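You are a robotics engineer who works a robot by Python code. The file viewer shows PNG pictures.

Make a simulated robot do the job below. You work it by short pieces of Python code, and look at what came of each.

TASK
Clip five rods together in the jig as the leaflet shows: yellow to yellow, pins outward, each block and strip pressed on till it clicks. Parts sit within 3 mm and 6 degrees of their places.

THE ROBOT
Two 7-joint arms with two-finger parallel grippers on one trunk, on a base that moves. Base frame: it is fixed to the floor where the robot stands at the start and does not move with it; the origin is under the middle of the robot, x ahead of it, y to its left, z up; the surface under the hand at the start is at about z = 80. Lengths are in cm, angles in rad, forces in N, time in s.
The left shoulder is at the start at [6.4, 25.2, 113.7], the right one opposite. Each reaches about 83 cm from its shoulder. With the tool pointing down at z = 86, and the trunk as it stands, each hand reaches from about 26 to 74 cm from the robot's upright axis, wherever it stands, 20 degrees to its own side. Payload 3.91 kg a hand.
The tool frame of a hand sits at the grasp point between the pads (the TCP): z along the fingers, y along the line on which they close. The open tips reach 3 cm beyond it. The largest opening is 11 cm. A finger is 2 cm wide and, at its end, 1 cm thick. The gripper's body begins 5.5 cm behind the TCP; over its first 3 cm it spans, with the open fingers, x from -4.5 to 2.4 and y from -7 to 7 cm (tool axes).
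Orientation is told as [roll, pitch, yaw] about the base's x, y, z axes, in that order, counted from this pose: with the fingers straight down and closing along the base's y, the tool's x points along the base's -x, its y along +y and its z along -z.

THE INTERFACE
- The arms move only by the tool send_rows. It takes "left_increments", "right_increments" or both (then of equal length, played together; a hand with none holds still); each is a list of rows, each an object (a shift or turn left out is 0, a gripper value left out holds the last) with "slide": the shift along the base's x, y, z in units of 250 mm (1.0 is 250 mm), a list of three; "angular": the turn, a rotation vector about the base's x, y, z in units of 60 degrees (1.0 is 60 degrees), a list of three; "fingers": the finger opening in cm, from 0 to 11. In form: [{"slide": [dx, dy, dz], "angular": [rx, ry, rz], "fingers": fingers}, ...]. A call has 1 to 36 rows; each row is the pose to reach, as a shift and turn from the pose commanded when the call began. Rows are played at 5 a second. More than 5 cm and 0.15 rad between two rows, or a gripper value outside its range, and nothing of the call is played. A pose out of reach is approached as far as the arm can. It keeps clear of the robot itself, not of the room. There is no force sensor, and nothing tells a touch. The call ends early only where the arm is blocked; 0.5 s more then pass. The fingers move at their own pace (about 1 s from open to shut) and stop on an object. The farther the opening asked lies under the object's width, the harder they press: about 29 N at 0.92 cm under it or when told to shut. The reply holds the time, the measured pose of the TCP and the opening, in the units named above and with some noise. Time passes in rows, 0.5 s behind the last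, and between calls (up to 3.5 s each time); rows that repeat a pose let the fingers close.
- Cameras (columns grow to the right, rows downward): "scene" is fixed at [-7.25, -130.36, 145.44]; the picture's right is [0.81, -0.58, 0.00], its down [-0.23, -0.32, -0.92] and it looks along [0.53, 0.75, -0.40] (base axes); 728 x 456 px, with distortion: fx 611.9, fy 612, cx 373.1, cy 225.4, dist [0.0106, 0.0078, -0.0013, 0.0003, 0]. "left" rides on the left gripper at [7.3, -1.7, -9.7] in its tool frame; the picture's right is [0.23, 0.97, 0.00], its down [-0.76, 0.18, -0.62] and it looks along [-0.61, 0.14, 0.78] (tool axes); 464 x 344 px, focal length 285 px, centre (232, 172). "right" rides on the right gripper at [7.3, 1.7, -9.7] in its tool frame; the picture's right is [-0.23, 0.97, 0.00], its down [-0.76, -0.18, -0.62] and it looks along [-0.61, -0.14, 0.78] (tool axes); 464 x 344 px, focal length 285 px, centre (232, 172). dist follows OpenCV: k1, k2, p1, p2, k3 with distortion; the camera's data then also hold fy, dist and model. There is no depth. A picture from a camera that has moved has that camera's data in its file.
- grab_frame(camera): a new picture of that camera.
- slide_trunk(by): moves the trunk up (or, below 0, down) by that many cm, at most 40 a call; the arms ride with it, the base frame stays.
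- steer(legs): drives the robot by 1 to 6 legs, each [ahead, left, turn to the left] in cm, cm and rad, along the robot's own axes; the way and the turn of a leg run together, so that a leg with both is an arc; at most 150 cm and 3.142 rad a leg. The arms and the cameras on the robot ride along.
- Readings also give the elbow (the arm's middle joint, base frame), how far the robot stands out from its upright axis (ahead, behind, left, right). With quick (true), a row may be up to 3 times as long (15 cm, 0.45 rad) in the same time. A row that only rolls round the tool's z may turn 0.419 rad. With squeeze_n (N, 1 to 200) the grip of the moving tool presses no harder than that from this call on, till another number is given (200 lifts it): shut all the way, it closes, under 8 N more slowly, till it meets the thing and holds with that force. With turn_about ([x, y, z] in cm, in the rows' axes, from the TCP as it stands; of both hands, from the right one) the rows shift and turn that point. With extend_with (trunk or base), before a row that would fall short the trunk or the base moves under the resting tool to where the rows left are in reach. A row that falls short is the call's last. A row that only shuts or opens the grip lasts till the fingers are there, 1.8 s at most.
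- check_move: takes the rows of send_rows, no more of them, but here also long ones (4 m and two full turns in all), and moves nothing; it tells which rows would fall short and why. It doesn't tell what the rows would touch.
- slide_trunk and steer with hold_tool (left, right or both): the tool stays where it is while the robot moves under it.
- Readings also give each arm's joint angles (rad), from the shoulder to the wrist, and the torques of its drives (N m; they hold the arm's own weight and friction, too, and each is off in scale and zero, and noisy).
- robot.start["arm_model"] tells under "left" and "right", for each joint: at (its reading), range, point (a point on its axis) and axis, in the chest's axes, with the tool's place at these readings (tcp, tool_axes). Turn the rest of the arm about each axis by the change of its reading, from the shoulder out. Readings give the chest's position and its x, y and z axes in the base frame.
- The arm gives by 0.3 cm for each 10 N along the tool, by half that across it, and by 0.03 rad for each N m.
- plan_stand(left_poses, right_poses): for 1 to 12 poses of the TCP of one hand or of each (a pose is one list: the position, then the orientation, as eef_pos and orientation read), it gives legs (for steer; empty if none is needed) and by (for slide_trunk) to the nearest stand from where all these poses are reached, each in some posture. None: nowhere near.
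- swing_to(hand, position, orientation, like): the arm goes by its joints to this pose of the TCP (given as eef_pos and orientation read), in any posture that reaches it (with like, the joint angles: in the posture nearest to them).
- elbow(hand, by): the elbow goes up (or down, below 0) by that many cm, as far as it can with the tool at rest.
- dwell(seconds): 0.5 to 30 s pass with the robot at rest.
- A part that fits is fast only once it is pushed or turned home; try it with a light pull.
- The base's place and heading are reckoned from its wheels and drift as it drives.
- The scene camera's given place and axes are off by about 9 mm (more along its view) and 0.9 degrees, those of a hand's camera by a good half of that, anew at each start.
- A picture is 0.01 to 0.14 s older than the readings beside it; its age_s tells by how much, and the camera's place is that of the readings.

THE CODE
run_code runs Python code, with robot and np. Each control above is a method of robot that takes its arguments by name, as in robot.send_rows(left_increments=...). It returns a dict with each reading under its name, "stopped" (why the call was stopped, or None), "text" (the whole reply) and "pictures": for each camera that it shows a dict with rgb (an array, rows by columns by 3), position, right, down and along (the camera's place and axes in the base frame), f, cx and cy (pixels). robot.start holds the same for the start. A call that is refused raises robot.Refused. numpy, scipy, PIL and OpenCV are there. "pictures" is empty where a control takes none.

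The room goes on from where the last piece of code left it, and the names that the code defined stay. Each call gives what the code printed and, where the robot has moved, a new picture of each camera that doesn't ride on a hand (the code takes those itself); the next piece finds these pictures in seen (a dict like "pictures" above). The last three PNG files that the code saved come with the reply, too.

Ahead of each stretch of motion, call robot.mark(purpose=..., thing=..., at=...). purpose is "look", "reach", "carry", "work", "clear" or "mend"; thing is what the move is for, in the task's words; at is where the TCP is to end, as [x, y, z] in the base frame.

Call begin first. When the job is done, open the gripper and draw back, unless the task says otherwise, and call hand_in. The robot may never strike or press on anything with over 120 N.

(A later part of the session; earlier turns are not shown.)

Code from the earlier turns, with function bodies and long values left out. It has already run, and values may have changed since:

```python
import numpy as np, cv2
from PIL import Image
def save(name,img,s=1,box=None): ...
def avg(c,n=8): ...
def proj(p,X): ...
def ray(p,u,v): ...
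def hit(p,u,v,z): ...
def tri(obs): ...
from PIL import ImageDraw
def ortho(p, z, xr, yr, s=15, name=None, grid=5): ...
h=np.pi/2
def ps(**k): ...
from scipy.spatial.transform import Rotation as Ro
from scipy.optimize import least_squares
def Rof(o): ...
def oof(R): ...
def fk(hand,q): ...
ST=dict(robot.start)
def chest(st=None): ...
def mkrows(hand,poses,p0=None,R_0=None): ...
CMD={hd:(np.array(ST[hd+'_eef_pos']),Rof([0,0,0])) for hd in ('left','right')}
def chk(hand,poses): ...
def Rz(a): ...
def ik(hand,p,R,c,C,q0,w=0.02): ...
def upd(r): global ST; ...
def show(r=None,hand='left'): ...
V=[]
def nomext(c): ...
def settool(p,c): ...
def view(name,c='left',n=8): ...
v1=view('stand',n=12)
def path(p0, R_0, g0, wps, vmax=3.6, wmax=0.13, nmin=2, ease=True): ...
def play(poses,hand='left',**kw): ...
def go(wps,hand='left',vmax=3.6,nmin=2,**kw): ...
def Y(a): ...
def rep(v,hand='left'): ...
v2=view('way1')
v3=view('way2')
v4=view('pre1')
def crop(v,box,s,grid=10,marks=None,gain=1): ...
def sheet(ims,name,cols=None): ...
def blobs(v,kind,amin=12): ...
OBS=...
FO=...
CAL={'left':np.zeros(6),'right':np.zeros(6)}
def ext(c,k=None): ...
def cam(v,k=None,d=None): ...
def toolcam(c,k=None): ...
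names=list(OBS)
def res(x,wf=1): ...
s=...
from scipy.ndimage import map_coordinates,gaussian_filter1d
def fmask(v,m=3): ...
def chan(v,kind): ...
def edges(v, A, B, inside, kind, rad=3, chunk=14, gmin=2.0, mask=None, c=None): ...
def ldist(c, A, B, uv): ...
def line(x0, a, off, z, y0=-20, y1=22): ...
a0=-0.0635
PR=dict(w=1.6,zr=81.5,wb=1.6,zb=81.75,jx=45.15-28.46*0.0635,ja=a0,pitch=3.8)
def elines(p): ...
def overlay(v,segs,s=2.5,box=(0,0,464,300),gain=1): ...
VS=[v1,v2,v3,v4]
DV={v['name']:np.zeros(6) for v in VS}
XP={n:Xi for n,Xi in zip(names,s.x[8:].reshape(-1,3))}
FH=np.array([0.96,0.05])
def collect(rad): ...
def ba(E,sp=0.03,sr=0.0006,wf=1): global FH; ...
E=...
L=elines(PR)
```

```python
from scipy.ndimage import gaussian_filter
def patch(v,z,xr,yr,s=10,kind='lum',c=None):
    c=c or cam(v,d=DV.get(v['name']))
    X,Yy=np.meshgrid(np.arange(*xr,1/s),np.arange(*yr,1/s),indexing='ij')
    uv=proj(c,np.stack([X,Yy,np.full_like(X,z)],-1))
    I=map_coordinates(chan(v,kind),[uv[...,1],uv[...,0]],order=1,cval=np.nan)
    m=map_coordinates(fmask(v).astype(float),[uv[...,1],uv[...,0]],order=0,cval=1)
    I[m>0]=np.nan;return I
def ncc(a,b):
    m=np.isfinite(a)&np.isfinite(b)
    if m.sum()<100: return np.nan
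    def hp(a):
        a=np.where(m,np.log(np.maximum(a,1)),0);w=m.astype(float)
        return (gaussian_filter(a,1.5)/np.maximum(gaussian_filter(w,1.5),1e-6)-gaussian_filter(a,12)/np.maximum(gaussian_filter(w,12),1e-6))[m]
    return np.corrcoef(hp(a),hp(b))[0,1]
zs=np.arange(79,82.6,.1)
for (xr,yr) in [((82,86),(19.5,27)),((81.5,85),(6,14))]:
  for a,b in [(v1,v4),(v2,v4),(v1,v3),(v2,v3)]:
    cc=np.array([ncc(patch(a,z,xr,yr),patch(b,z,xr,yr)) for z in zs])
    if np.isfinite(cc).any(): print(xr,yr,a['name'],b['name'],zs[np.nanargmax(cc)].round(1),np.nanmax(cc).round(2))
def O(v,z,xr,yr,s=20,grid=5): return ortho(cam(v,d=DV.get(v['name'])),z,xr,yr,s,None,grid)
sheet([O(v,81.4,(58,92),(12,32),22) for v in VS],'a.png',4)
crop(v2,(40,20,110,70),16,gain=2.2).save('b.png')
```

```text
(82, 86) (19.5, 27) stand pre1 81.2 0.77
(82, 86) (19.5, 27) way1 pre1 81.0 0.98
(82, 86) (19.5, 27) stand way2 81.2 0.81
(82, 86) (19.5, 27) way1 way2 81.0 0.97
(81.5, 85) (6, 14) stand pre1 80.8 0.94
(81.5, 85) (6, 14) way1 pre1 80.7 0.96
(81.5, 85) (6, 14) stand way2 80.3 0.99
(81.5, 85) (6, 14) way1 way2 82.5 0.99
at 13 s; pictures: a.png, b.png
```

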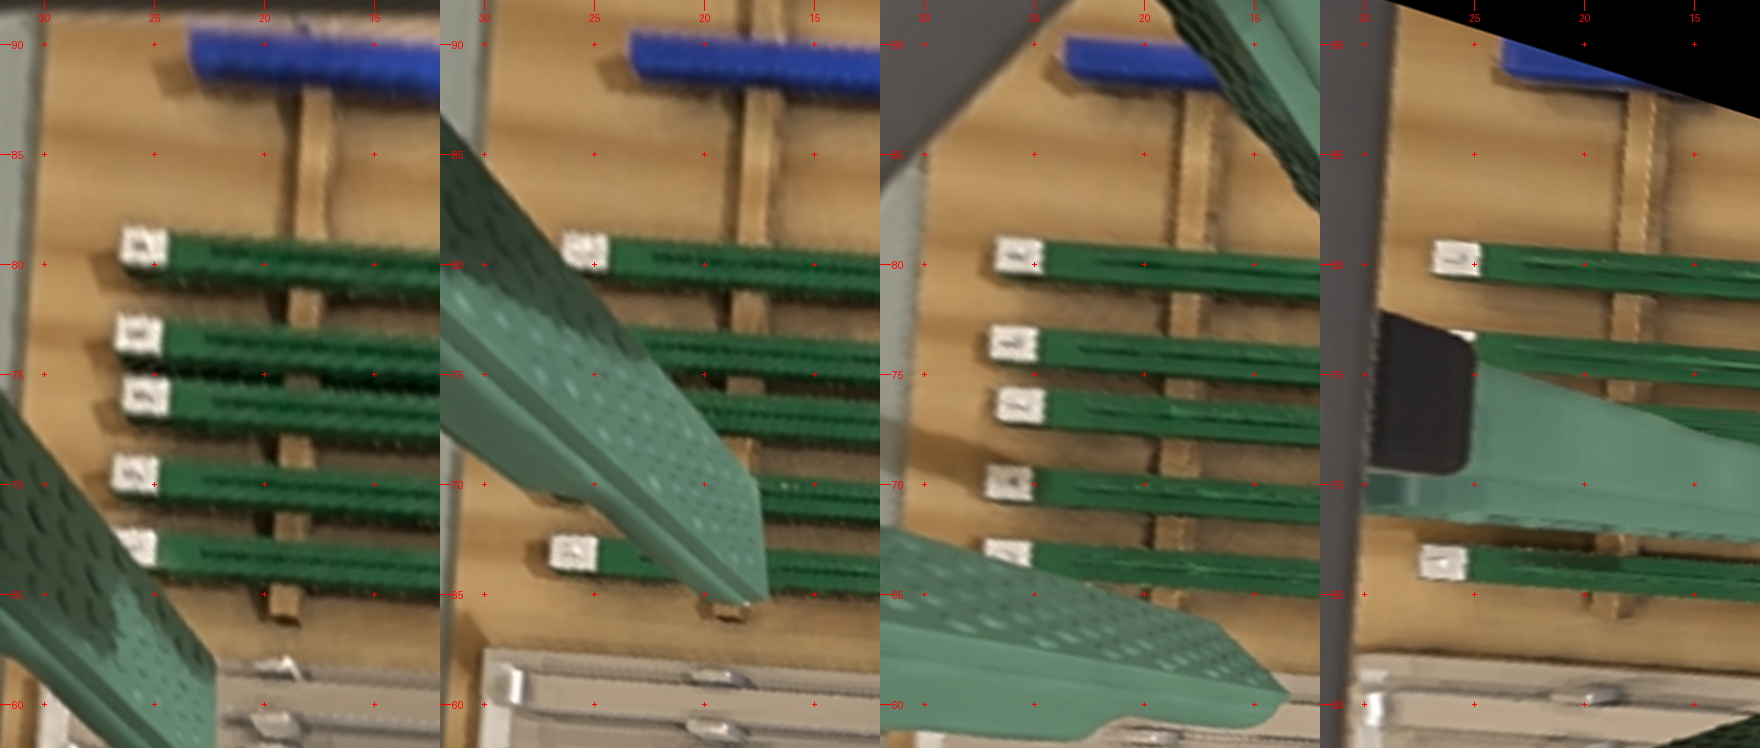

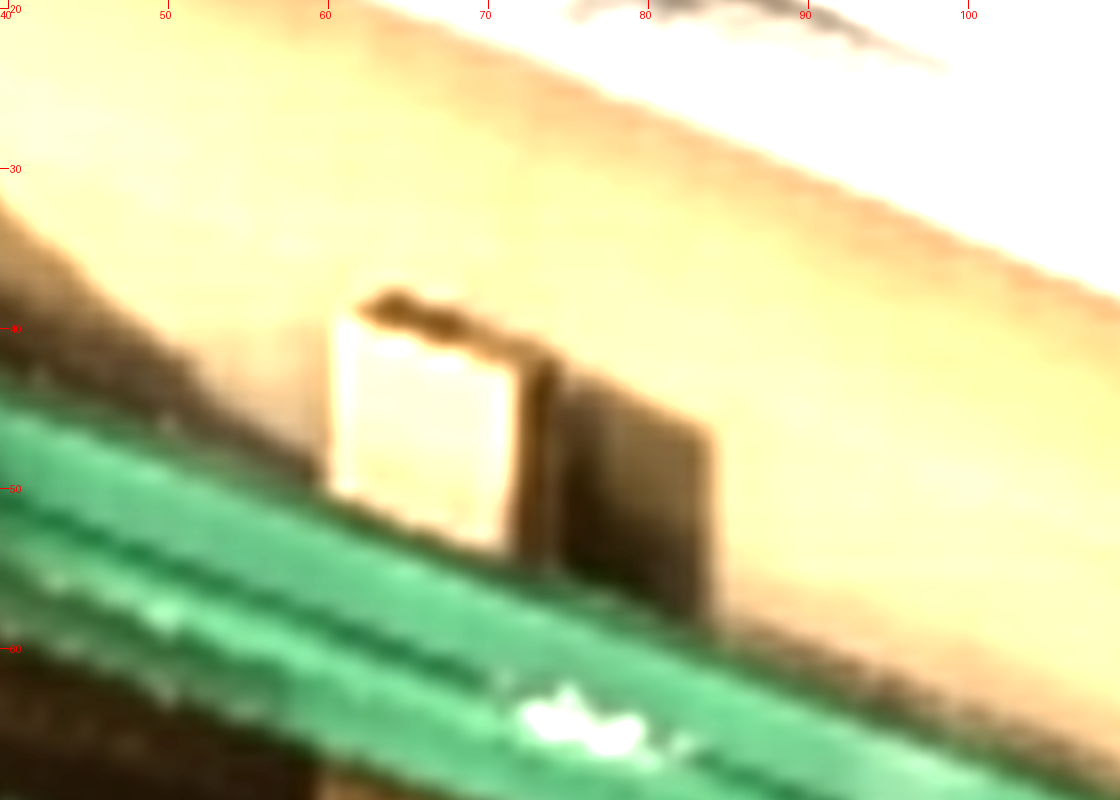

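```python
def C_(v): return cam(v,d=DV.get(v['name']))
print('Y1',hit(C_(v1),22.7,132.9,82),'Y5',hit(C_(v2),8.8,136.2,82))
JA=-0.068
def Orot(v,z,org,a,lr,sr,s=30,grid=1,gain=1):
    # picture along the part: right = -along(y), up = +lateral(x); org=(x,y) ; lr lateral range; sr along range
    c=C_(v);e=np.array([-np.sin(a),np.cos(a),0]);n=np.array([np.cos(a),np.sin(a),0])
    W=int((sr[1]-sr[0])*s);H=int((lr[1]-lr[0])*s)
    S,Lt=np.meshgrid(sr[1]-(np.arange(W)+.5)/s,lr[1]-(np.arange(H)+.5)/s)
    X=np.array([org[0],org[1],z])+S[...,None]*e+Lt[...,None]*n
    uv=proj(c,X).astype(np.float32);im=cv2.remap(v['rgb'],uv[...,0],uv[...,1],cv2.INTER_CUBIC)
    I=Image.fromarray(np.clip(im*float(gain),0,255).astype(np.uint8));D=ImageDraw.Draw(I)
    for l in np.arange(np.ceil(lr[0]/grid)*grid,lr[1],grid):
        b=(lr[1]-l)*s;D.line([(0,b),(7,b)],fill=(255,0,0));D.text((9,b-5),f'{l:g}',fill=(255,0,0))
        for t in np.arange(np.ceil(sr[0]/grid)*grid,sr[1],grid):
            u=(sr[1]-t)*s;D.line([(u-1,b),(u+1,b)],fill=(255,0,0));D.line([(u,b-1),(u,b+1)],fill=(255,0,0))
    for t in np.arange(np.ceil(sr[0]/grid)*grid,sr[1],grid):
        u=(sr[1]-t)*s;D.line([(u,0),(u,7)],fill=(255,0,0));D.text((u-5,8),f'{t:g}',fill=(255,0,0))
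    return I
o=(43.42,0)
sheet([Orot(v1,82.9,o,JA,(-3,18),(15,32),40),Orot(v1,82.9,o,JA,(-3,18),(-27,-10),40),Orot(v3,82.9,o,JA,(-3,18),(15,32),40),Orot(v2,82.9,o,JA,(-3,18),(15,32),40)],'a.png',2)
```

```text
Y1 [ 63.26946032 -22.97351867  82.        ] Y5 [ 76.57620701 -23.51235443  82.        ]
at 13 s; pictures: a.png
```

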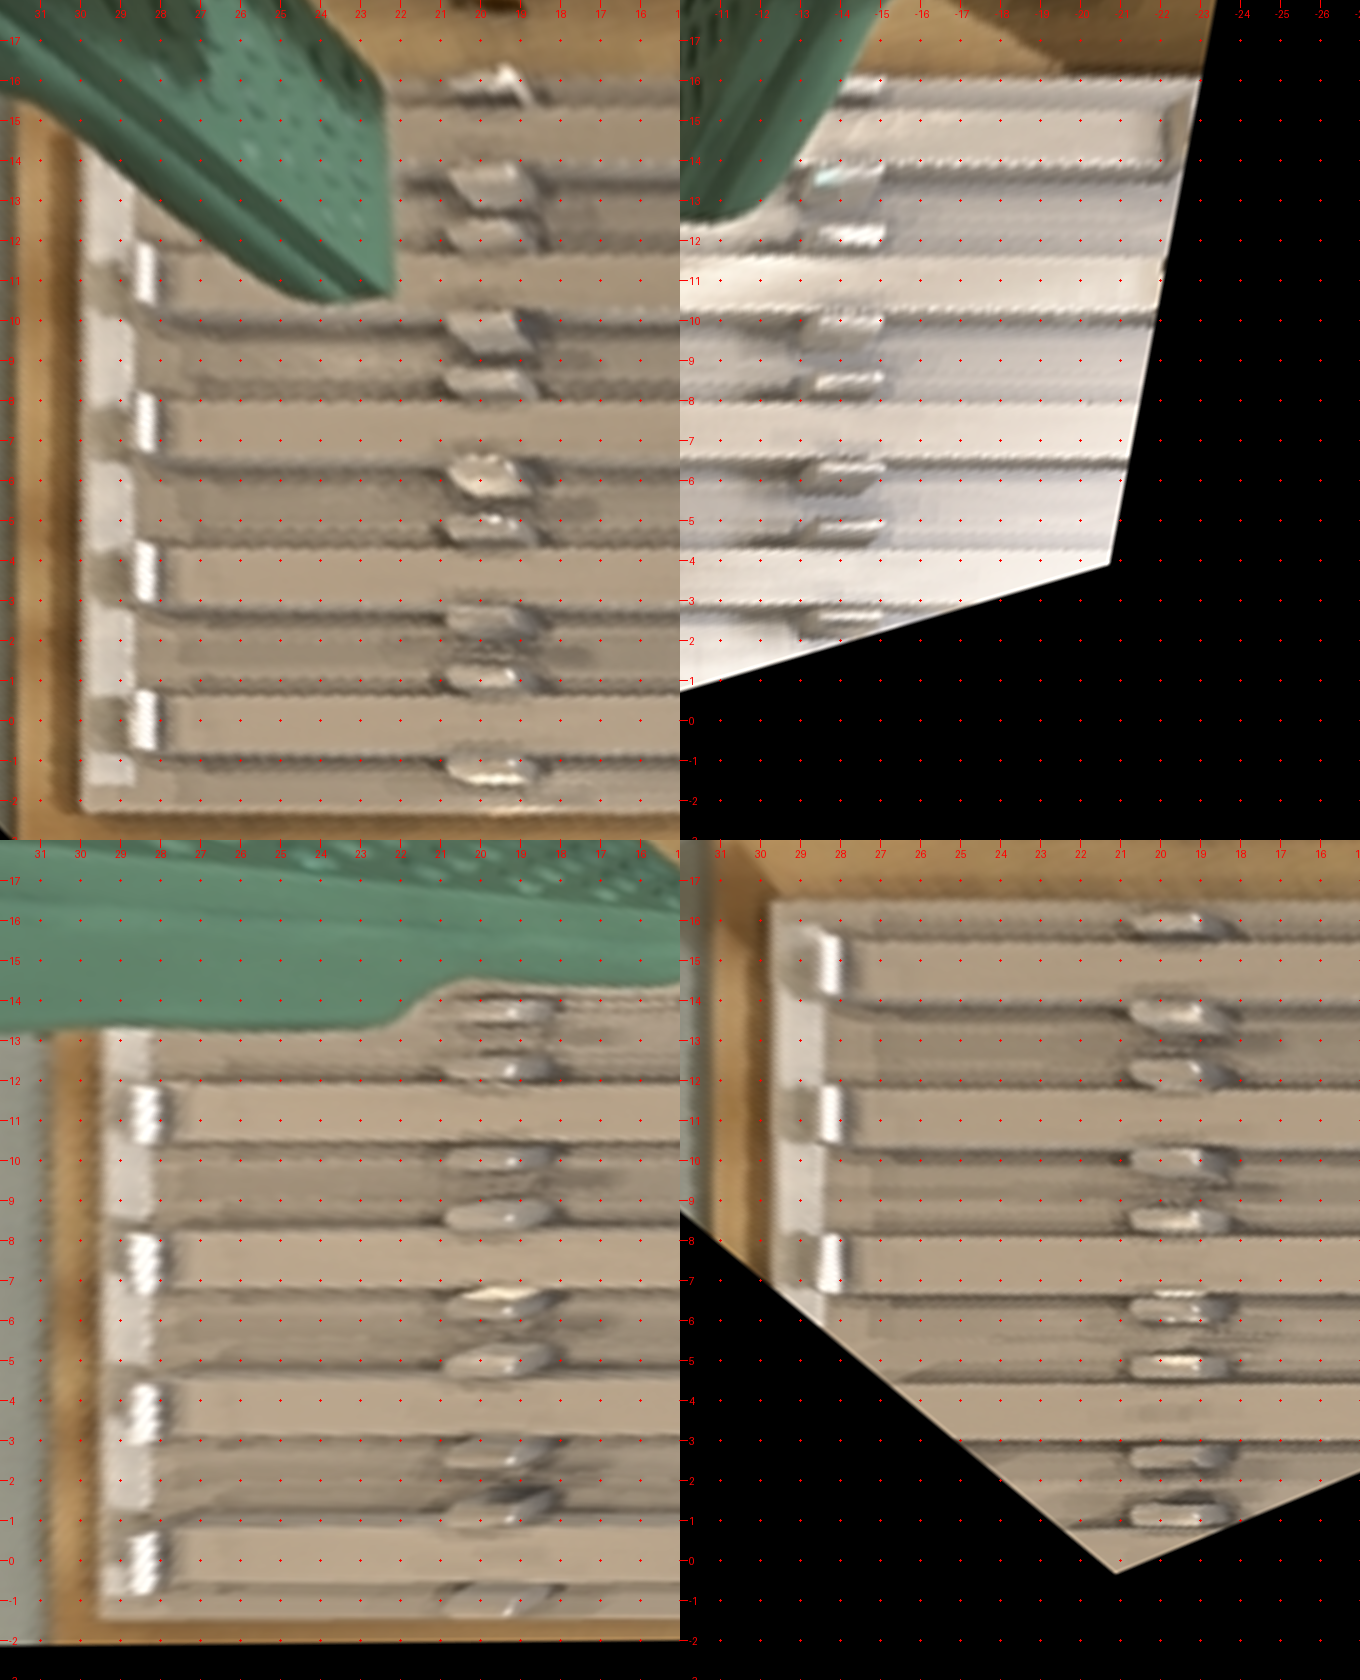

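```python
def rebase(v,hand='left'): CMD[hand]=(v['tcp'].copy(),v['R'].copy())
rebase(v4)
go([([64.75,1.2,88],Y(h-0.069),3.0)])
v5=view('low1');rep(v5)
VS.append(v5);DV['low1']=np.zeros(6)
overlay(v5,elines(PR).values(),3).save('a.png')
crop(v5,(140,60,320,260),6,gain=1.3).save('b.png')
```

```text
low1 tcp [64.52  1.41 87.76] [ 0.001  -0.0028  1.5057] err [-0.23  0.21 -0.24] [0.0029 0.0008 0.0039] read-cam [ 0.   -0.03 -0.2 ] gap 3.04 t 14.3 
   q [1.482, 1.522, -1.187, 1.656, -1.614, 1.401, -1.002] tau [9.23, 8.46, 8.53, 0.49, -0.22, -0.07, 0.06] elb [38.23, 16.93, 111.92] chest [5.04, -31.4, 114.44]
at 14 s; pictures: scene, a.png, b.png
```

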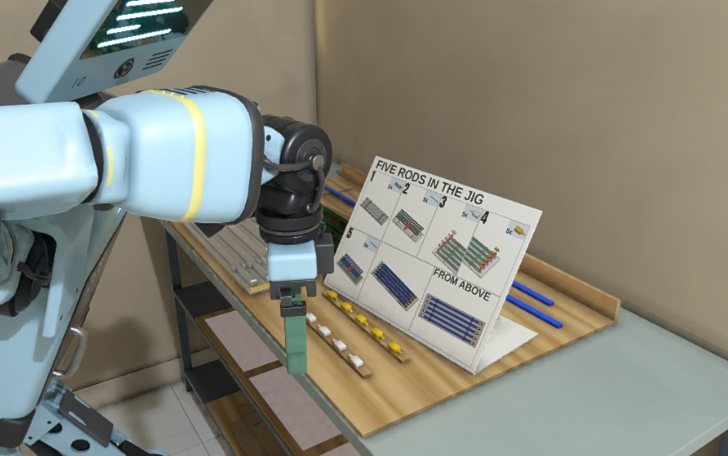

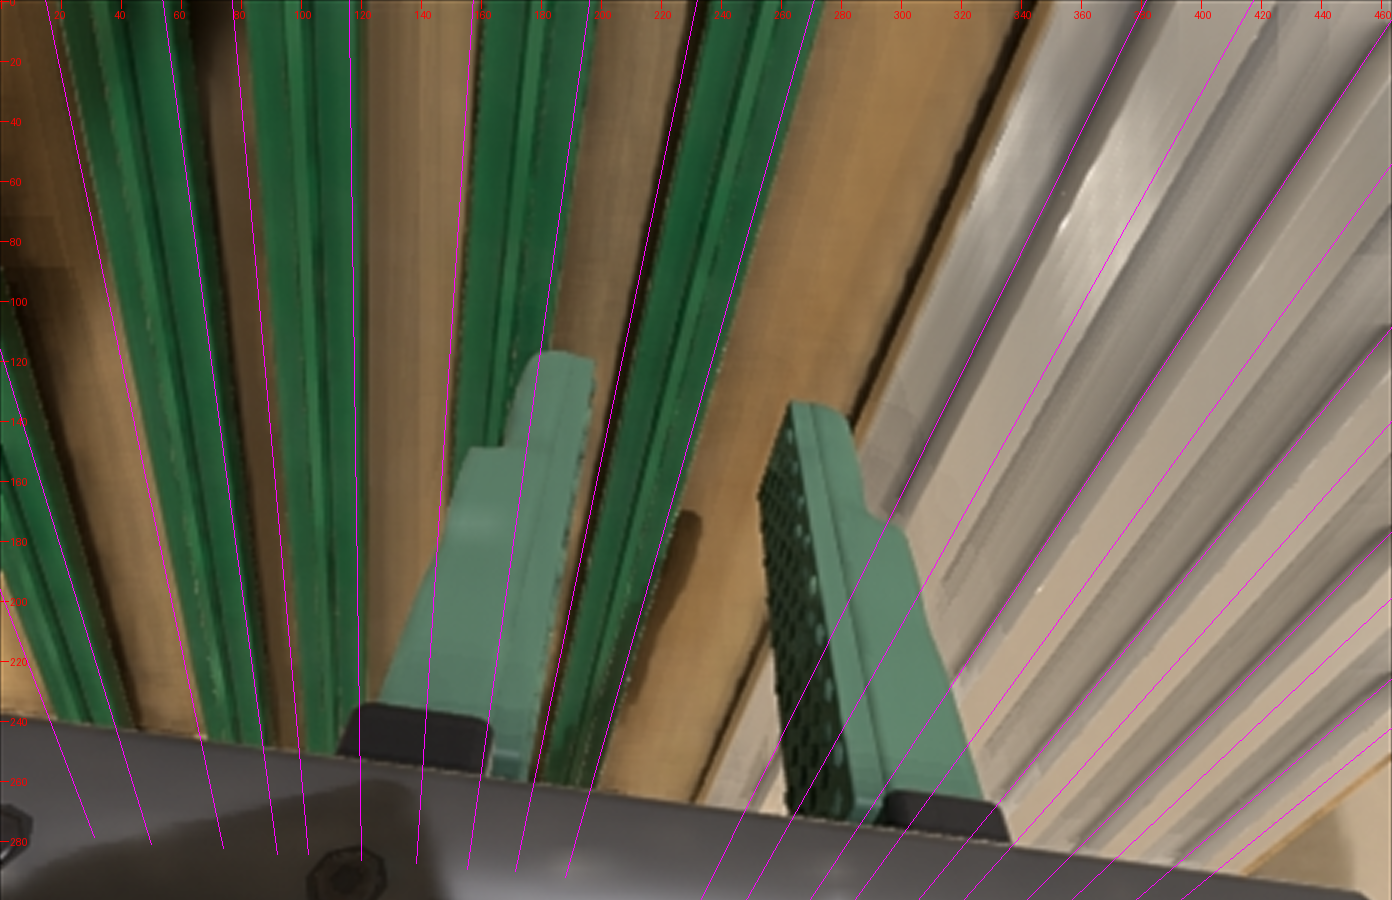

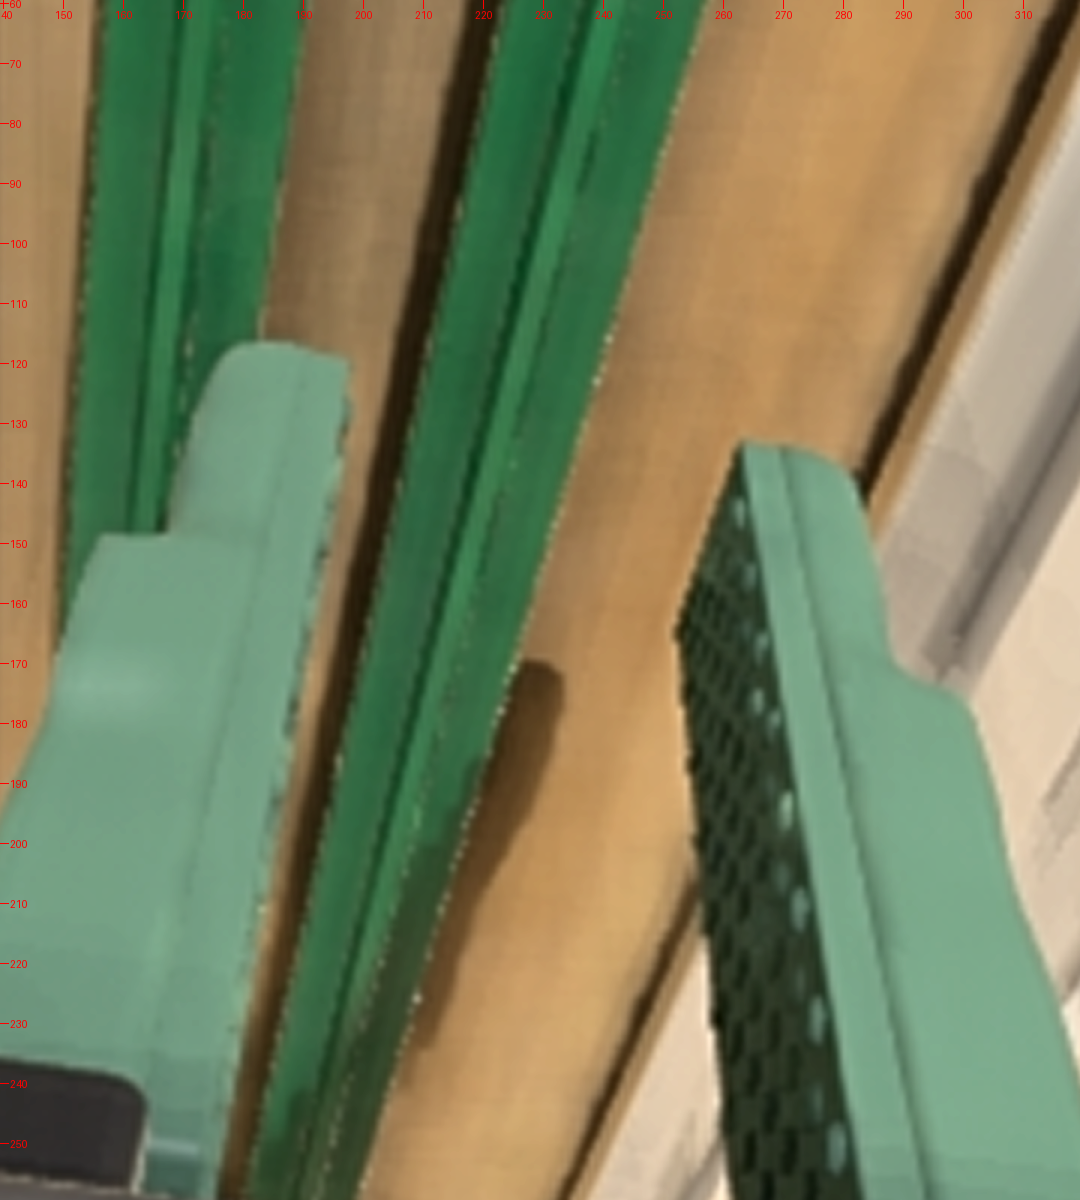

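```python
FO+=[(3.0,-1,1,197.6,119.2),(3.0,1,1,263.0,132.8),(3.0,1,-1,251.7,163.8)]
DV['low1']=np.array([0.15,0,0,0,0,0.])
for sp,sr in ((0.1,0.002),(0.03,0.0006),(0.1,0.002)):
    for rad in (4,2):
        E=collect(rad);sb=ba(E,sp,sr)
    print(sp,sum(len(e[2]) for e in E),round(sb.cost,1),CAL['left'].round(4),FH.round(3))
    print({k:round(float(x),4) for k,x in PR.items()})
    for k,d in DV.items(): print(k,d.round(4))
for k,d in XP.items(): print(k,d.round(2))
L=elines(PR)
for v in VS:
    print(v['name'],[(key[0]+str(key[1])+'+-'[key[2]<0],round(float(np.median(ldist(cam(v,d=DV[v['name']]),*L[key],pts))),1)) for vv,key,pts in E if vv is v])
# compare joint-based pose
for v in VS:
    st=v['st'];c,C=chest(st);p,R,_,_=fk('left',st['left_joint angles'])
    print(v['name'],(c+C@p-v['tcp']).round(2),Ro.from_matrix(C@R@v['R'].T).as_rotvec().round(4),'| read',(np.array(st['left_eef_pos'])-v['tcp']).round(2),Ro.from_matrix(Rof(st['left_orientation'])@v['R'].T).as_rotvec().round(4))
```

```text
0.1 1251 195.6 [ 0.5374  0.107   0.5979 -0.0122  0.0018 -0.0014] [0.98  0.091]
{'w': 1.6589, 'zr': 82.0756, 'wb': 1.5652, 'zb': 82.3148, 'jx': 43.4171, 'ja': -0.0675, 'pitch': 3.7107, 'x0': 64.6518, 'a0': -0.0699, 'x1': 67.9412, 'a1': -0.07, 'x2': 71.4401, 'a2': -0.0695, 'x3': 74.1516, 'a3': -0.0688, 'x4': 78.0622, 'a4': -0.0701}
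stand [ 0.0269 -0.0234 -0.001  -0.0003  0.0002 -0.001 ]
way1 [-0.0332  0.0604  0.0351  0.0007 -0.0004  0.0023]
way2 [-0.0295 -0.0504  0.0079 -0.0001 -0.0008 -0.0004]
pre1 [-0.0717  0.0254 -0.1807 -0.0001 -0.0018  0.0004]
low1 [ 0.2366 -0.0086  0.0539  0.      0.013  -0.0006]
0.03 1250 220.8 [ 0.5643  0.0964  0.572  -0.0128  0.0021 -0.001 ] [0.983 0.101]
{'w': 1.6604, 'zr': 82.0804, 'wb': 1.5715, 'zb': 82.2885, 'jx': 43.3947, 'ja': -0.068, 'pitch': 3.7179, 'x0': 64.6545, 'a0': -0.0703, 'x1': 67.9468, 'a1': -0.0705, 'x2': 71.4493, 'a2': -0.0699, 'x3': 74.1674, 'a3': -0.0691, 'x4': 78.0748, 'a4': -0.0711}
stand [ 0.0064 -0.0143 -0.0047 -0.0001  0.     -0.0005]
way1 [-0.024   0.025   0.0284  0.0002  0.      0.0015]
way2 [ 0.005  -0.0118 -0.0076 -0.0002 -0.0003 -0.0002]
pre1 [-0.0328  0.0072 -0.1969  0.     -0.0005  0.    ]
low1 [ 0.207  -0.0024  0.0293  0.      0.0084 -0.    ]
0.1 1243 179.0 [ 0.5358  0.1131  0.5994 -0.0121  0.0014 -0.0014] [0.979 0.09 ]
{'w': 1.6584, 'zr': 82.0778, 'wb': 1.5489, 'zb': 82.306, 'jx': 43.4144, 'ja': -0.0679, 'pitch': 3.7143, 'x0': 64.6563, 'a0': -0.07, 'x1': 67.9444, 'a1': -0.0701, 'x2': 71.4419, 'a2': -0.0696, 'x3': 74.1525, 'a3': -0.0689, 'x4': 78.0621, 'a4': -0.0702}
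stand [ 0.0233 -0.0242  0.0066 -0.0003  0.0001 -0.0012]
way1 [-0.0283  0.0556  0.0336  0.0007 -0.0003  0.0022]
way2 [-0.0237 -0.0518  0.0037 -0.0001 -0.0006 -0.0004]
pre1 [-0.085   0.0311 -0.2097 -0.     -0.0029  0.0005]
low1 [ 0.2419 -0.0088  0.0548  0.      0.0133 -0.0005]
W1 [66.46 25.24 82.09]
W2 [69.8  25.2  82.08]
W3 [73.29 24.72 82.08]
W4 [76.   25.02 82.08]
W5 [79.9  24.77 82.09]
E1 [45.32 28.17 82.9 ]
E2 [49.02 27.86 82.94]
E3 [52.75 27.62 82.93]
E4 [56.36 27.2  83.09]
E5 [60.27 27.18 82.86]
JC [43.41 30.89 81.68]
JD [62.43 29.63 81.71]
stand [('r0-', -0.4), ('l0-', 0.2), ('r0+', 0.3), ('l0+', -0.3), ('r1-', -0.4), ('l1-', -0.0), ('r1+', 0.3), ('l1+', -0.0), ('r2-', -0.4), ('l2-', -0.2), ('r2+', 0.4), ('l2+', 0.2), ('r3-', -0.1), ('l3-', -0.7), ('r3+', 0.6), ('l3+', 0.4), ('r4-', -0.8), ('l4-', -0.7), ('r4+', 0.3), ('l4+', 0.5)]
way1 [('r0-', -0.1), ('r0+', 0.2), ('l0+', -0.8), ('r1-', -0.5), ('l1-', 0.8), ('r1+', 0.1), ('l1+', -0.8), ('r2-', -0.3), ('l2-', 0.6), ('r2+', 0.4), ('l2+', -0.5), ('r3-', -0.5), ('l3-', 0.1), ('r3+', 0.4), ('l3+', -0.2), ('r4-', -0.6), ('l4-', 0.2), ('r4+', 0.3), ('l4+', 0.1)]
way2 [('r0-', 0.3), ('l0-', -0.8), ('r0+', 0.0), ('l0+', 1.1), ('r1-', 0.0), ('l1-', -0.3), ('r1+', -0.0), ('l1+', 0.4), ('r2-', -0.1), ('l2-', 0.1), ('r2+', 0.2), ('l2+', -0.3), ('r3-', -0.3), ('l3-', 0.4), ('r3+', 0.3), ('l3+', -0.7), ('r4-', -0.3), ('l4-', 0.7), ('r4+', 0.2), ('l4+', -0.6)]
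pre1 [('r0-', 0.5), ('l0-', -0.5), ('r0+', 0.1), ('l0+', 2.5), ('r1-', 0.2), ('l1-', -0.5), ('r1+', -0.0), ('l1+', 2.2), ('r2-', -0.0), ('l2-', -0.4), ('r2+', -0.3), ('l2+', 2.1), ('r3-', -0.2), ('l3-', -0.3), ('r3+', -0.2), ('l3+', 1.2), ('r4-', 0.2), ('l4-', -0.1), ('r4+', 0.1), ('l4+', -1.3)]
low1 [('r0-', -0.1), ('r0+', -0.5), ('l0+', -0.7), ('r1-', 0.2), ('r1+', -0.0), ('l1+', -0.0), ('r2-', 0.4), ('r2+', -0.2), ('l2+', 0.5), ('r3-', 0.6), ('r3+', -0.3), ('l3+', 0.5), ('r4-', 0.2), ('l4-', 0.3), ('r4+', -0.7), ('l4+', -0.3)]
stand [-0.17 -0.07 -0.1 ] [ 0.     -0.0007 -0.0049] | read [-0.   -0.07 -0.12] [-0.0012 -0.001  -0.0021]
way1 [-0.11  0.1  -0.04] [ 0.0015 -0.      0.0017] | read [-0.16 -0.09 -0.01] [ 0.0003 -0.0007  0.0012]
way2 [-0.16 -0.08 -0.05] [-0.0011 -0.0003 -0.0019] | read [-0.03 -0.12 -0.07] [ 0.0002 -0.0002 -0.0027]
pre1 [-0.22  0.05 -0.16] [-0.0015  0.0022 -0.0021] | read [-0.23  0.18 -0.25] [-0.0016  0.0014 -0.0002]
low1 [ 0.03 -0.03  0.01] [-0.     -0.0005  0.0001] | read [ 0.   -0.03 -0.2 ] [ 0.0001 -0.001  -0.0017]
at 14 s; pictures: none, as the robot has not moved
```

```python
for i in range(4):
    r=robot.grab_frame(camera='left');p=settool(r['pictures']['left'],'left');print(p['tcp'].round(3),oof(p['R']).round(4),p['age_s'],r['taken'])
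v5b=view('low1b');rep(v5b)
d=np.abs(v5b['rgb'].astype(int)-v5['rgb']).sum(2);print(d.mean())
Image.fromarray(np.clip(d*4,0,255).astype(np.uint8)).resize((928,688)).save('a.png')
```

```text
[64.52   1.407 87.762] [ 0.001  -0.0028  1.5057] 0.022 
[64.52   1.407 87.762] [ 0.001  -0.0028  1.5057] 0.022 
[64.52   1.407 87.762] [ 0.001  -0.0028  1.5057] 0.022 
[64.52   1.407 87.762] [ 0.001  -0.0028  1.5057] 0.022 
low1b tcp [64.52  1.41 87.76] [ 0.001  -0.0028  1.5057] err [-0.23  0.21 -0.24] [0.0029 0.0008 0.0039] read-cam [ 0.   -0.03 -0.2 ] gap 3.04 t 14.3 
   q [1.482, 1.522, -1.187, 1.656, -1.614, 1.401, -1.002] tau [9.23, 8.46, 8.53, 0.49, -0.22, -0.07, 0.06] elb [38.23, 16.93, 111.92] chest [5.04, -31.4, 114.44]
1.7092522052927024
at 14 s; pictures: a.png
```

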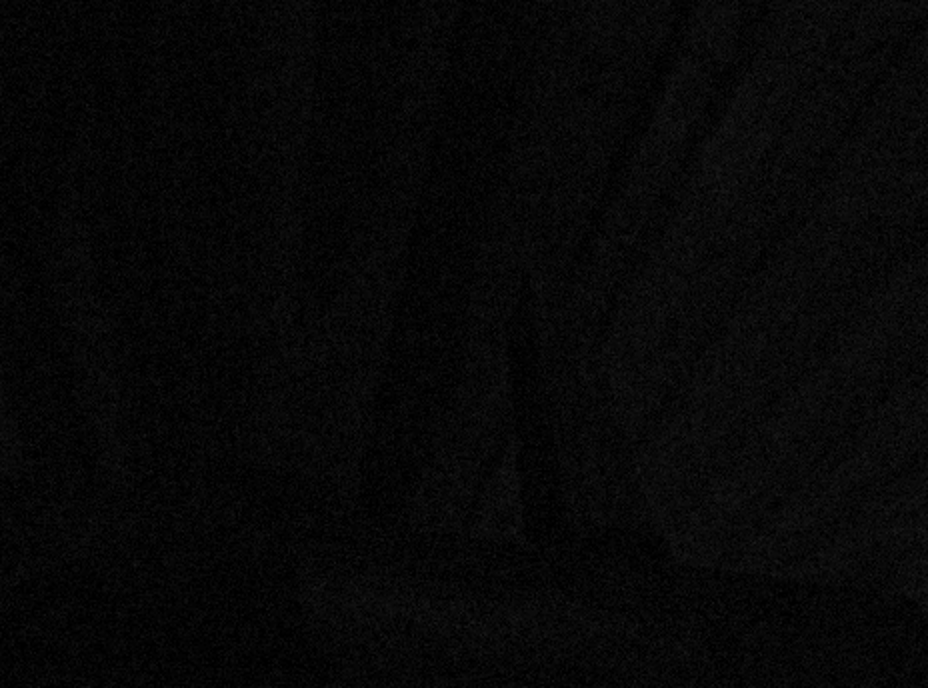

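```python
def lat(c,pts,z,x0,a):
    X=np.array([hit(c,u,w,z) for u,w in pts])-[x0,0,0]
    return X@[np.cos(a),np.sin(a),0],X@[-np.sin(a),np.cos(a),0]
for v in (v3,v4,v5):
    print(v['name'],cam(v)['position'].round(2))
    for vv,key,pts in E:
        if vv is v and key[0]=='r':
            l,t=lat(cam(v),pts,PR['zr'],PR['x%d'%key[1]],PR['a%d'%key[1]])
            k=np.polyfit(t,l,1);print('  ',key,len(l),'at0 %.3f at10 %.3f'%(np.polyval(k,0),np.polyval(k,10)),'rms %.3f'%np.std(l-np.polyval(k,t)),t.min().round(),t.max().round())
```

```text
way2 [ 56.94  -6.82 110.99]
   ('r', 0, -1) 13 at0 -0.792 at10 -0.791 rms 0.007 -5.0 15.0
   ('r', 0, 1) 16 at0 0.840 at10 0.834 rms 0.004 -6.0 21.0
   ('r', 1, -1) 17 at0 -0.828 at10 -0.822 rms 0.007 -7.0 21.0
   ('r', 1, 1) 17 at0 0.831 at10 0.825 rms 0.007 -8.0 21.0
   ('r', 2, -1) 16 at0 -0.851 at10 -0.845 rms 0.015 -9.0 20.0
   ('r', 2, 1) 15 at0 0.877 at10 0.858 rms 0.012 -10.0 21.0
   ('r', 3, -1) 15 at0 -0.878 at10 -0.874 rms 0.030 -11.0 20.0
   ('r', 3, 1) 15 at0 0.863 at10 0.857 rms 0.007 -11.0 21.0
   ('r', 4, -1) 14 at0 -0.907 at10 -0.892 rms 0.078 -12.0 20.0
   ('r', 4, 1) 14 at0 0.854 at10 0.841 rms 0.006 -12.0 21.0
pre1 [ 65.85  -8.09 106.18]
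   ('r', 0, -1) 16 at0 -0.764 at10 -0.752 rms 0.003 -4.0 21.0
   ('r', 0, 1) 16 at0 0.873 at10 0.887 rms 0.005 -4.0 21.0
   ('r', 1, -1) 7 at0 -0.760 at10 -0.742 rms 0.003 -4.0 3.0
   ('r', 1, 1) 7 at0 0.894 at10 0.919 rms 0.005 -3.0 3.0
   ('r', 2, -1) 8 at0 -0.754 at10 -0.733 rms 0.005 -3.0 6.0
   ('r', 2, 1) 10 at0 0.893 at10 0.909 rms 0.005 -3.0 9.0
   ('r', 3, -1) 11 at0 -0.754 at10 -0.730 rms 0.004 -3.0 11.0
   ('r', 3, 1) 14 at0 0.915 at10 0.932 rms 0.005 -2.0 18.0
   ('r', 4, -1) 14 at0 -0.684 at10 -0.695 rms 0.008 -2.0 18.0
   ('r', 4, 1) 15 at0 0.965 at10 0.974 rms 0.005 -2.0 21.0
low1 [65.6  -6.55 96.84]
   ('r', 0, -1) 18 at0 -0.988 at10 -0.993 rms 0.005 -4.0 14.0
   ('r', 0, 1) 17 at0 0.639 at10 0.635 rms 0.004 -4.0 13.0
   ('r', 1, -1) 7 at0 -0.986 at10 -0.978 rms 0.003 -4.0 0.0
   ('r', 1, 1) 8 at0 0.661 at10 0.651 rms 0.002 -3.0 2.0
   ('r', 2, -1) 13 at0 -0.967 at10 -0.961 rms 0.004 -3.0 7.0
   ('r', 2, 1) 15 at0 0.669 at10 0.668 rms 0.002 -3.0 11.0
   ('r', 3, -1) 16 at0 -0.930 at10 -0.935 rms 0.005 -3.0 12.0
   ('r', 3, 1) 17 at0 0.695 at10 0.696 rms 0.003 -2.0 14.0
   ('r', 4, -1) 7 at0 -0.891 at10 -0.902 rms 0.003 5.0 12.0
   ('r', 4, 1) 2 at0 0.745 at10 0.732 rms 0.000 12.0 14.0
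at 14 s; pictures: none, as the robot has not moved
```

```python
def rv(A,B): return Ro.from_matrix(A@B.T).as_rotvec()
KB={'left':np.zeros(13),'right':np.zeros(13)}
def fkb(hand,st,k=None):
    k=KB[hand] if k is None else k
    c,C=chest(st);C=Ro.from_matrix(C).as_matrix();p,R,_,_=fk(hand,np.array(st[hand+'_joint angles'])+k[:7]);R=Ro.from_matrix(R).as_matrix()
    return c+C@(p+R@k[7:10]),C@R@Ro.from_rotvec(k[10:]).as_matrix()
def raw(v):
    if 'tcp0' not in v: v['tcp0'],v['R0']=v['tcp'].copy(),v['R'].copy()
def fitk(hand='left'):
    vs=[v for v in V if v['cam']==hand and v['name']!='low1b' and not v.get('skip')]
    for v in vs: raw(v)
    def f(k):
        out=[k[:7]/.0007,k[7:10]/.2,k[10:]/.002]
        for v in vs:
            p,R=fkb(hand,v['st'],k);st=v['st']
            out+=[(p-v['tcp0'])/.1,(p-st[hand+'_eef_pos'])/.1,rv(R,v['R0'])/.0015,rv(R,Rof(st[hand+'_orientation']))/.0015]
        return np.concatenate(out)
    s=least_squares(f,KB[hand]);KB[hand]=s.x
    r=s.fun[13:].reshape(-1,4,3);return (r.std(0)*np.array([.1,.1,.0015,.0015])[:,None]).round(4),(r.mean(0)*np.array([.1,.1,.0015,.0015])[:,None]).round(4)
def est(st,hand,v=None):
    p,R=fkb(hand,st);dp=np.array(st[hand+'_eef_pos'])-p;dr=rv(Rof(st[hand+'_orientation']),R)
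    if v is None: return p+.25*dp,Ro.from_rotvec(.4*dr).as_matrix()@R
    return p+.2*(dp+v['tcp0']-p),Ro.from_rotvec(.3*(dr+rv(v['R0'],R))).as_matrix()@R
def blend(v):
    raw(v);v['tcp'],v['R']=est(v['st'],v['cam'],v)
print(fitk(),KB['left'].round(4))
for v in VS: blend(v);print(v['name'],v['tcp'].round(2),oof(v['R']).round(4),np.array(v['st']['chest axes'])[0],v['st']['robot x, y, heading']);DV[v['name']]=np.zeros(6)
def collect(rad):
    E=[]
    for v in VS:
        M=fmask(v);c=cam(v,d=DV[v['name']])
        for key,(A,B) in elines(PR).items():
            side=key[2]*(c['position'][0]-(A[0]+(B[0]-A[0])*(c['position'][1]-A[1])/(B[1]-A[1])))/(c['position'][2]-A[2])
            if side>0.3: continue
            if key[0]=='l' and v['name'] in('pre1','low1'): continue
            pts=edges(v,A,B,[-key[2],0,0],'green' if key[0]=='r' else 'lum',rad=rad,mask=M,c=c,gmin=4 if key[0]=='r' else 3)
            if pts: E.append((v,key,np.array(pts)))
    return E
for rad in (4,2):
    E=collect(rad);sb=ba(E,0.045,0.0008)
print(sum(len(e[2]) for e in E),round(sb.cost,1),CAL['left'].round(4),FH.round(3))
print({k:round(float(x),4) for k,x in PR.items()})
for k,d in DV.items(): print(k,d.round(4))
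for k,d in XP.items(): print(k,d.round(2))
L=elines(PR)
for v in VS:
    print(v['name'],[(key[0]+str(key[1])+'+-'[key[2]<0],round(float(np.median(ldist(cam(v,d=DV[v['name']]),*L[key],pts))),1)) for vv,key,pts in E if vv is v])
tc=toolcam('left');print([(proj(tc,[sx*FH[0],sy*(g/2+FH[1]),3])-[u,w]).round(1).tolist() for g,sy,sx,u,w in FO])
```

```text
(array([[0.0804, 0.0983, 0.0557],
       [0.1055, 0.0768, 0.0733],
       [0.0008, 0.001 , 0.002 ],
       [0.0008, 0.0004, 0.0016]]), array([[-0.0598,  0.0013, -0.062 ],
       [ 0.0045,  0.0385,  0.0619],
       [-0.0003, -0.0004, -0.0006],
       [ 0.0002,  0.0001,  0.0005]])) [-0.0003 -0.0003 -0.0002 -0.     -0.0003 -0.0001  0.0001 -0.0985 -0.0352 -0.0115  0.0008 -0.0001 -0.001 ]
stand [ 43.74   2.72 107.84] [-0.0013  0.0005 -0.0141] [ 0.7827 -0.4284 -0.4516] [1.2, -28.68, -0.498]
way1 [ 55.06   0.4  105.76] [ 0.0032 -0.0015  0.0953] [ 0.7819 -0.4281 -0.4532] [1.2, -28.69, -0.498]
way2 [ 61.21  -0.1  101.87] [ 0.0034 -0.0016  0.7986] [ 0.7819 -0.4281 -0.4532] [1.2, -28.69, -0.498]
pre1 [64.61 -0.04 96.93] [0.0027 0.0013 1.5057] [ 0.7819 -0.4281 -0.4532] [1.2, -28.69, -0.498]
low1 [64.56  1.44 87.73] [ 0.0003 -0.003   1.5056] [ 0.7819 -0.4281 -0.4531] [1.2, -28.69, -0.498]
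728 30.2 [ 0.5031  0.0891  0.5864 -0.0101  0.0034 -0.0006] [0.978 0.09 ]
{'w': 1.6273, 'zr': 82.151, 'wb': 1.4666, 'zb': 82.4529, 'jx': 43.2809, 'ja': -0.0703, 'pitch': 3.7199, 'x0': 64.5446, 'a0': -0.0699, 'x1': 67.8132, 'a1': -0.0686, 'x2': 71.2956, 'a2': -0.0686, 'x3': 73.995, 'a3': -0.068, 'x4': 77.8881, 'a4': -0.0695}
stand [ 0.0202 -0.0082  0.013  -0.0002 -0.0002 -0.0002]
way1 [-0.0082  0.0034 -0.0112  0.0001  0.0002  0.0001]
way2 [-0.0356  0.0087  0.0042  0.0001 -0.0001  0.    ]
pre1 [ 0.0123 -0.0034  0.0094 -0.0002 -0.      0.0002]
low1 [ 0.0058 -0.0005 -0.0158  0.      0.0001 -0.0002]
W1 [66.32 25.13 82.16]
W2 [69.62 25.04 82.15]
W3 [73.09 24.54 82.15]
W4 [75.77 24.83 82.15]
W5 [79.67 24.6  82.16]
E1 [45.25 28.07 82.94]
E2 [48.94 27.75 82.98]
E3 [52.66 27.53 82.96]
E4 [56.24 27.04 83.2 ]
E5 [60.17 27.07 82.95]
JC [43.34 30.78 81.73]
JD [62.32 29.52 81.78]
stand [('l0-', -0.1), ('r0+', -0.1), ('l0+', 0.1), ('r1+', -0.0), ('l1+', 0.1), ('r2+', 0.1), ('l2+', 0.1), ('r3+', 0.1), ('l3+', 0.1), ('r4+', -0.2), ('l4+', -0.0)]
way1 [('r0+', -0.1), ('l0+', 0.2), ('l1-', 0.5), ('r1+', -0.1), ('l1+', -0.2), ('l2-', 0.2), ('r2+', 0.2), ('l2+', -0.1), ('l3-', -0.4), ('r3+', 0.0), ('l3+', -0.0), ('r4+', -0.0), ('l4+', -0.1)]
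way2 [('r0-', -0.0), ('l0-', -0.3), ('r0+', -0.1), ('l1-', -0.1), ('r1+', -0.1), ('l2-', 0.1), ('r2+', 0.2), ('l2+', 0.4), ('l3-', 0.2), ('r3+', 0.1), ('l3+', -0.1), ('l4-', 0.2), ('r4+', -0.1), ('l4+', -0.3)]
pre1 [('r0-', 0.1), ('r0+', 0.1), ('r1-', -0.0), ('r1+', 0.1), ('r2-', -0.2), ('r2+', -0.1), ('r3-', -0.3), ('r3+', -0.0), ('r4+', 0.1)]
low1 [('r0-', 0.1), ('r0+', -0.2), ('r1-', -0.0), ('r1+', 0.1), ('r2-', 0.1), ('r2+', -0.1), ('r3+', 0.0), ('r4+', -0.1)]
[[0.2, -0.2], [-0.2, 0.3], [-0.5, 0.1], [-0.5, 0.8], [-0.2, 0.4], [0.6, 0.0], [0.2, 0.6], [-0.4, 0.1], [0.5, -0.3], [0.4, -0.5], [-0.2, -0.8], [0.3, -0.2], [1.0, 0.4], [-0.7, -0.1], [-0.1, -0.5]]
at 14 s; pictures: none, as the robot has not moved
```

```python
def view(name,c='left',n=6):
    p=avg(c,n);p['name']=name;p['cam']=c
    if c!='scene':
        settool(p,c);p['gap']=ST[c+'_finger_gap'];p['st']=dict(ST);blend(p);p['cmd']=CMD[c]
    V.append(p);return p
Y1=hit(C_(v1),22.7,132.9,82.15);Y5=hit(C_(v2),8.8,136.2,82.15);print(Y1,Y5,np.linalg.norm(Y1-XP['W1']),np.linalg.norm(Y5-XP['W5']))
zs=np.arange(80,82,.05)
for a,b in [(v2,v4),(v2,v3)]:
    cc=np.array([ncc(patch(a,z,(82,86),(19.5,27)),patch(b,z,(82,86),(19.5,27))) for z in zs]);print('board',zs[np.nanargmax(cc)].round(2))
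JA=-0.0695
ej=np.array([-np.sin(JA),np.cos(JA),0]);nj=np.array([np.cos(JA),np.sin(JA),0]);ez=np.array([0,0,1.])
HL=np.linalg.norm(Y1-XP['W1'])/2
RC=[]
for i in range(5):
    W=XP['W%d'%(i+1)];y=W[1]-HL*ej[1];RC.append(np.array([PR['x%d'%i]-np.tan(PR['a%d'%i])*y,y,82.15]))
print(np.round(RC,2))
# bookkeeping: commanded pose = where the hand is known to be
rebase(v5)
YAW=h+JA
robot.mark(purpose='reach',thing='rod',at=[float(RC[0][0]),float(RC[0][1]),84.5])
go([([RC[0][0],RC[0][1],84.5],Y(YAW),2.8)],vmax=2)
g1=view('at1');rep(g1)
play([(CMD['left'][0],CMD['left'][1],0.5)])
g1b=view('grip1');rep(g1b)
sheet([crop(g1,(140,0,320,270),4,gain=1.3),crop(g1b,(140,0,320,270),4,gain=1.3)],'a.png')
sheet([Orot(v1,83.0,(43.3,0),JA,(2,16),(16,31),40),Orot(v1,83.0,(43.3,0),JA,(2,16),(-25,-10),40)],'b.png',2)
```

```text
[ 63.01599038 -23.09560671  82.15      ] [ 76.32955165 -23.50580295  82.15      ] 48.33529732776259 48.2202037144677
board 81.0
board 80.85
[[64.62  1.02 82.15]
 [67.88  0.93 82.15]
 [71.33  0.43 82.15]
 [74.04  0.72 82.15]
 [77.92  0.49 82.15]]
at1 tcp [64.57  1.01 85.22] [-0.0206  0.0013  1.4973] err [-0.05 -0.01  0.72] [-0.0028 -0.0205 -0.004 ] read-cam [-0.04 -0.01  0.06] gap 2.82 t 15.5 
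   q [1.436, 1.504, -1.208, 1.649, -1.637, 1.316, -0.997] tau [5.16, 6.63, 3.81, 0.3, -0.13, -0.24, 0.07] elb [38.58, 16.33, 111.58] chest [4.86, -31.41, 114.37]
grip1 tcp [64.72  0.96 85.31] [-0.0119 -0.0001  1.4993] err [ 0.1  -0.05  0.81] [-0.0007 -0.0118 -0.002 ] read-cam [ 0.06 -0.09  0.07] gap 0.63 t 16.1 
   q [1.438, 1.499, -1.204, 1.641, -1.634, 1.33, -1.0] tau [4.26, 6.35, 2.54, 0.17, 0.1, 0.32, -0.03] elb [38.87, 16.31, 111.44] chest [4.9, -31.43, 114.36]
at 16 s; pictures: scene, a.png, b.png
```

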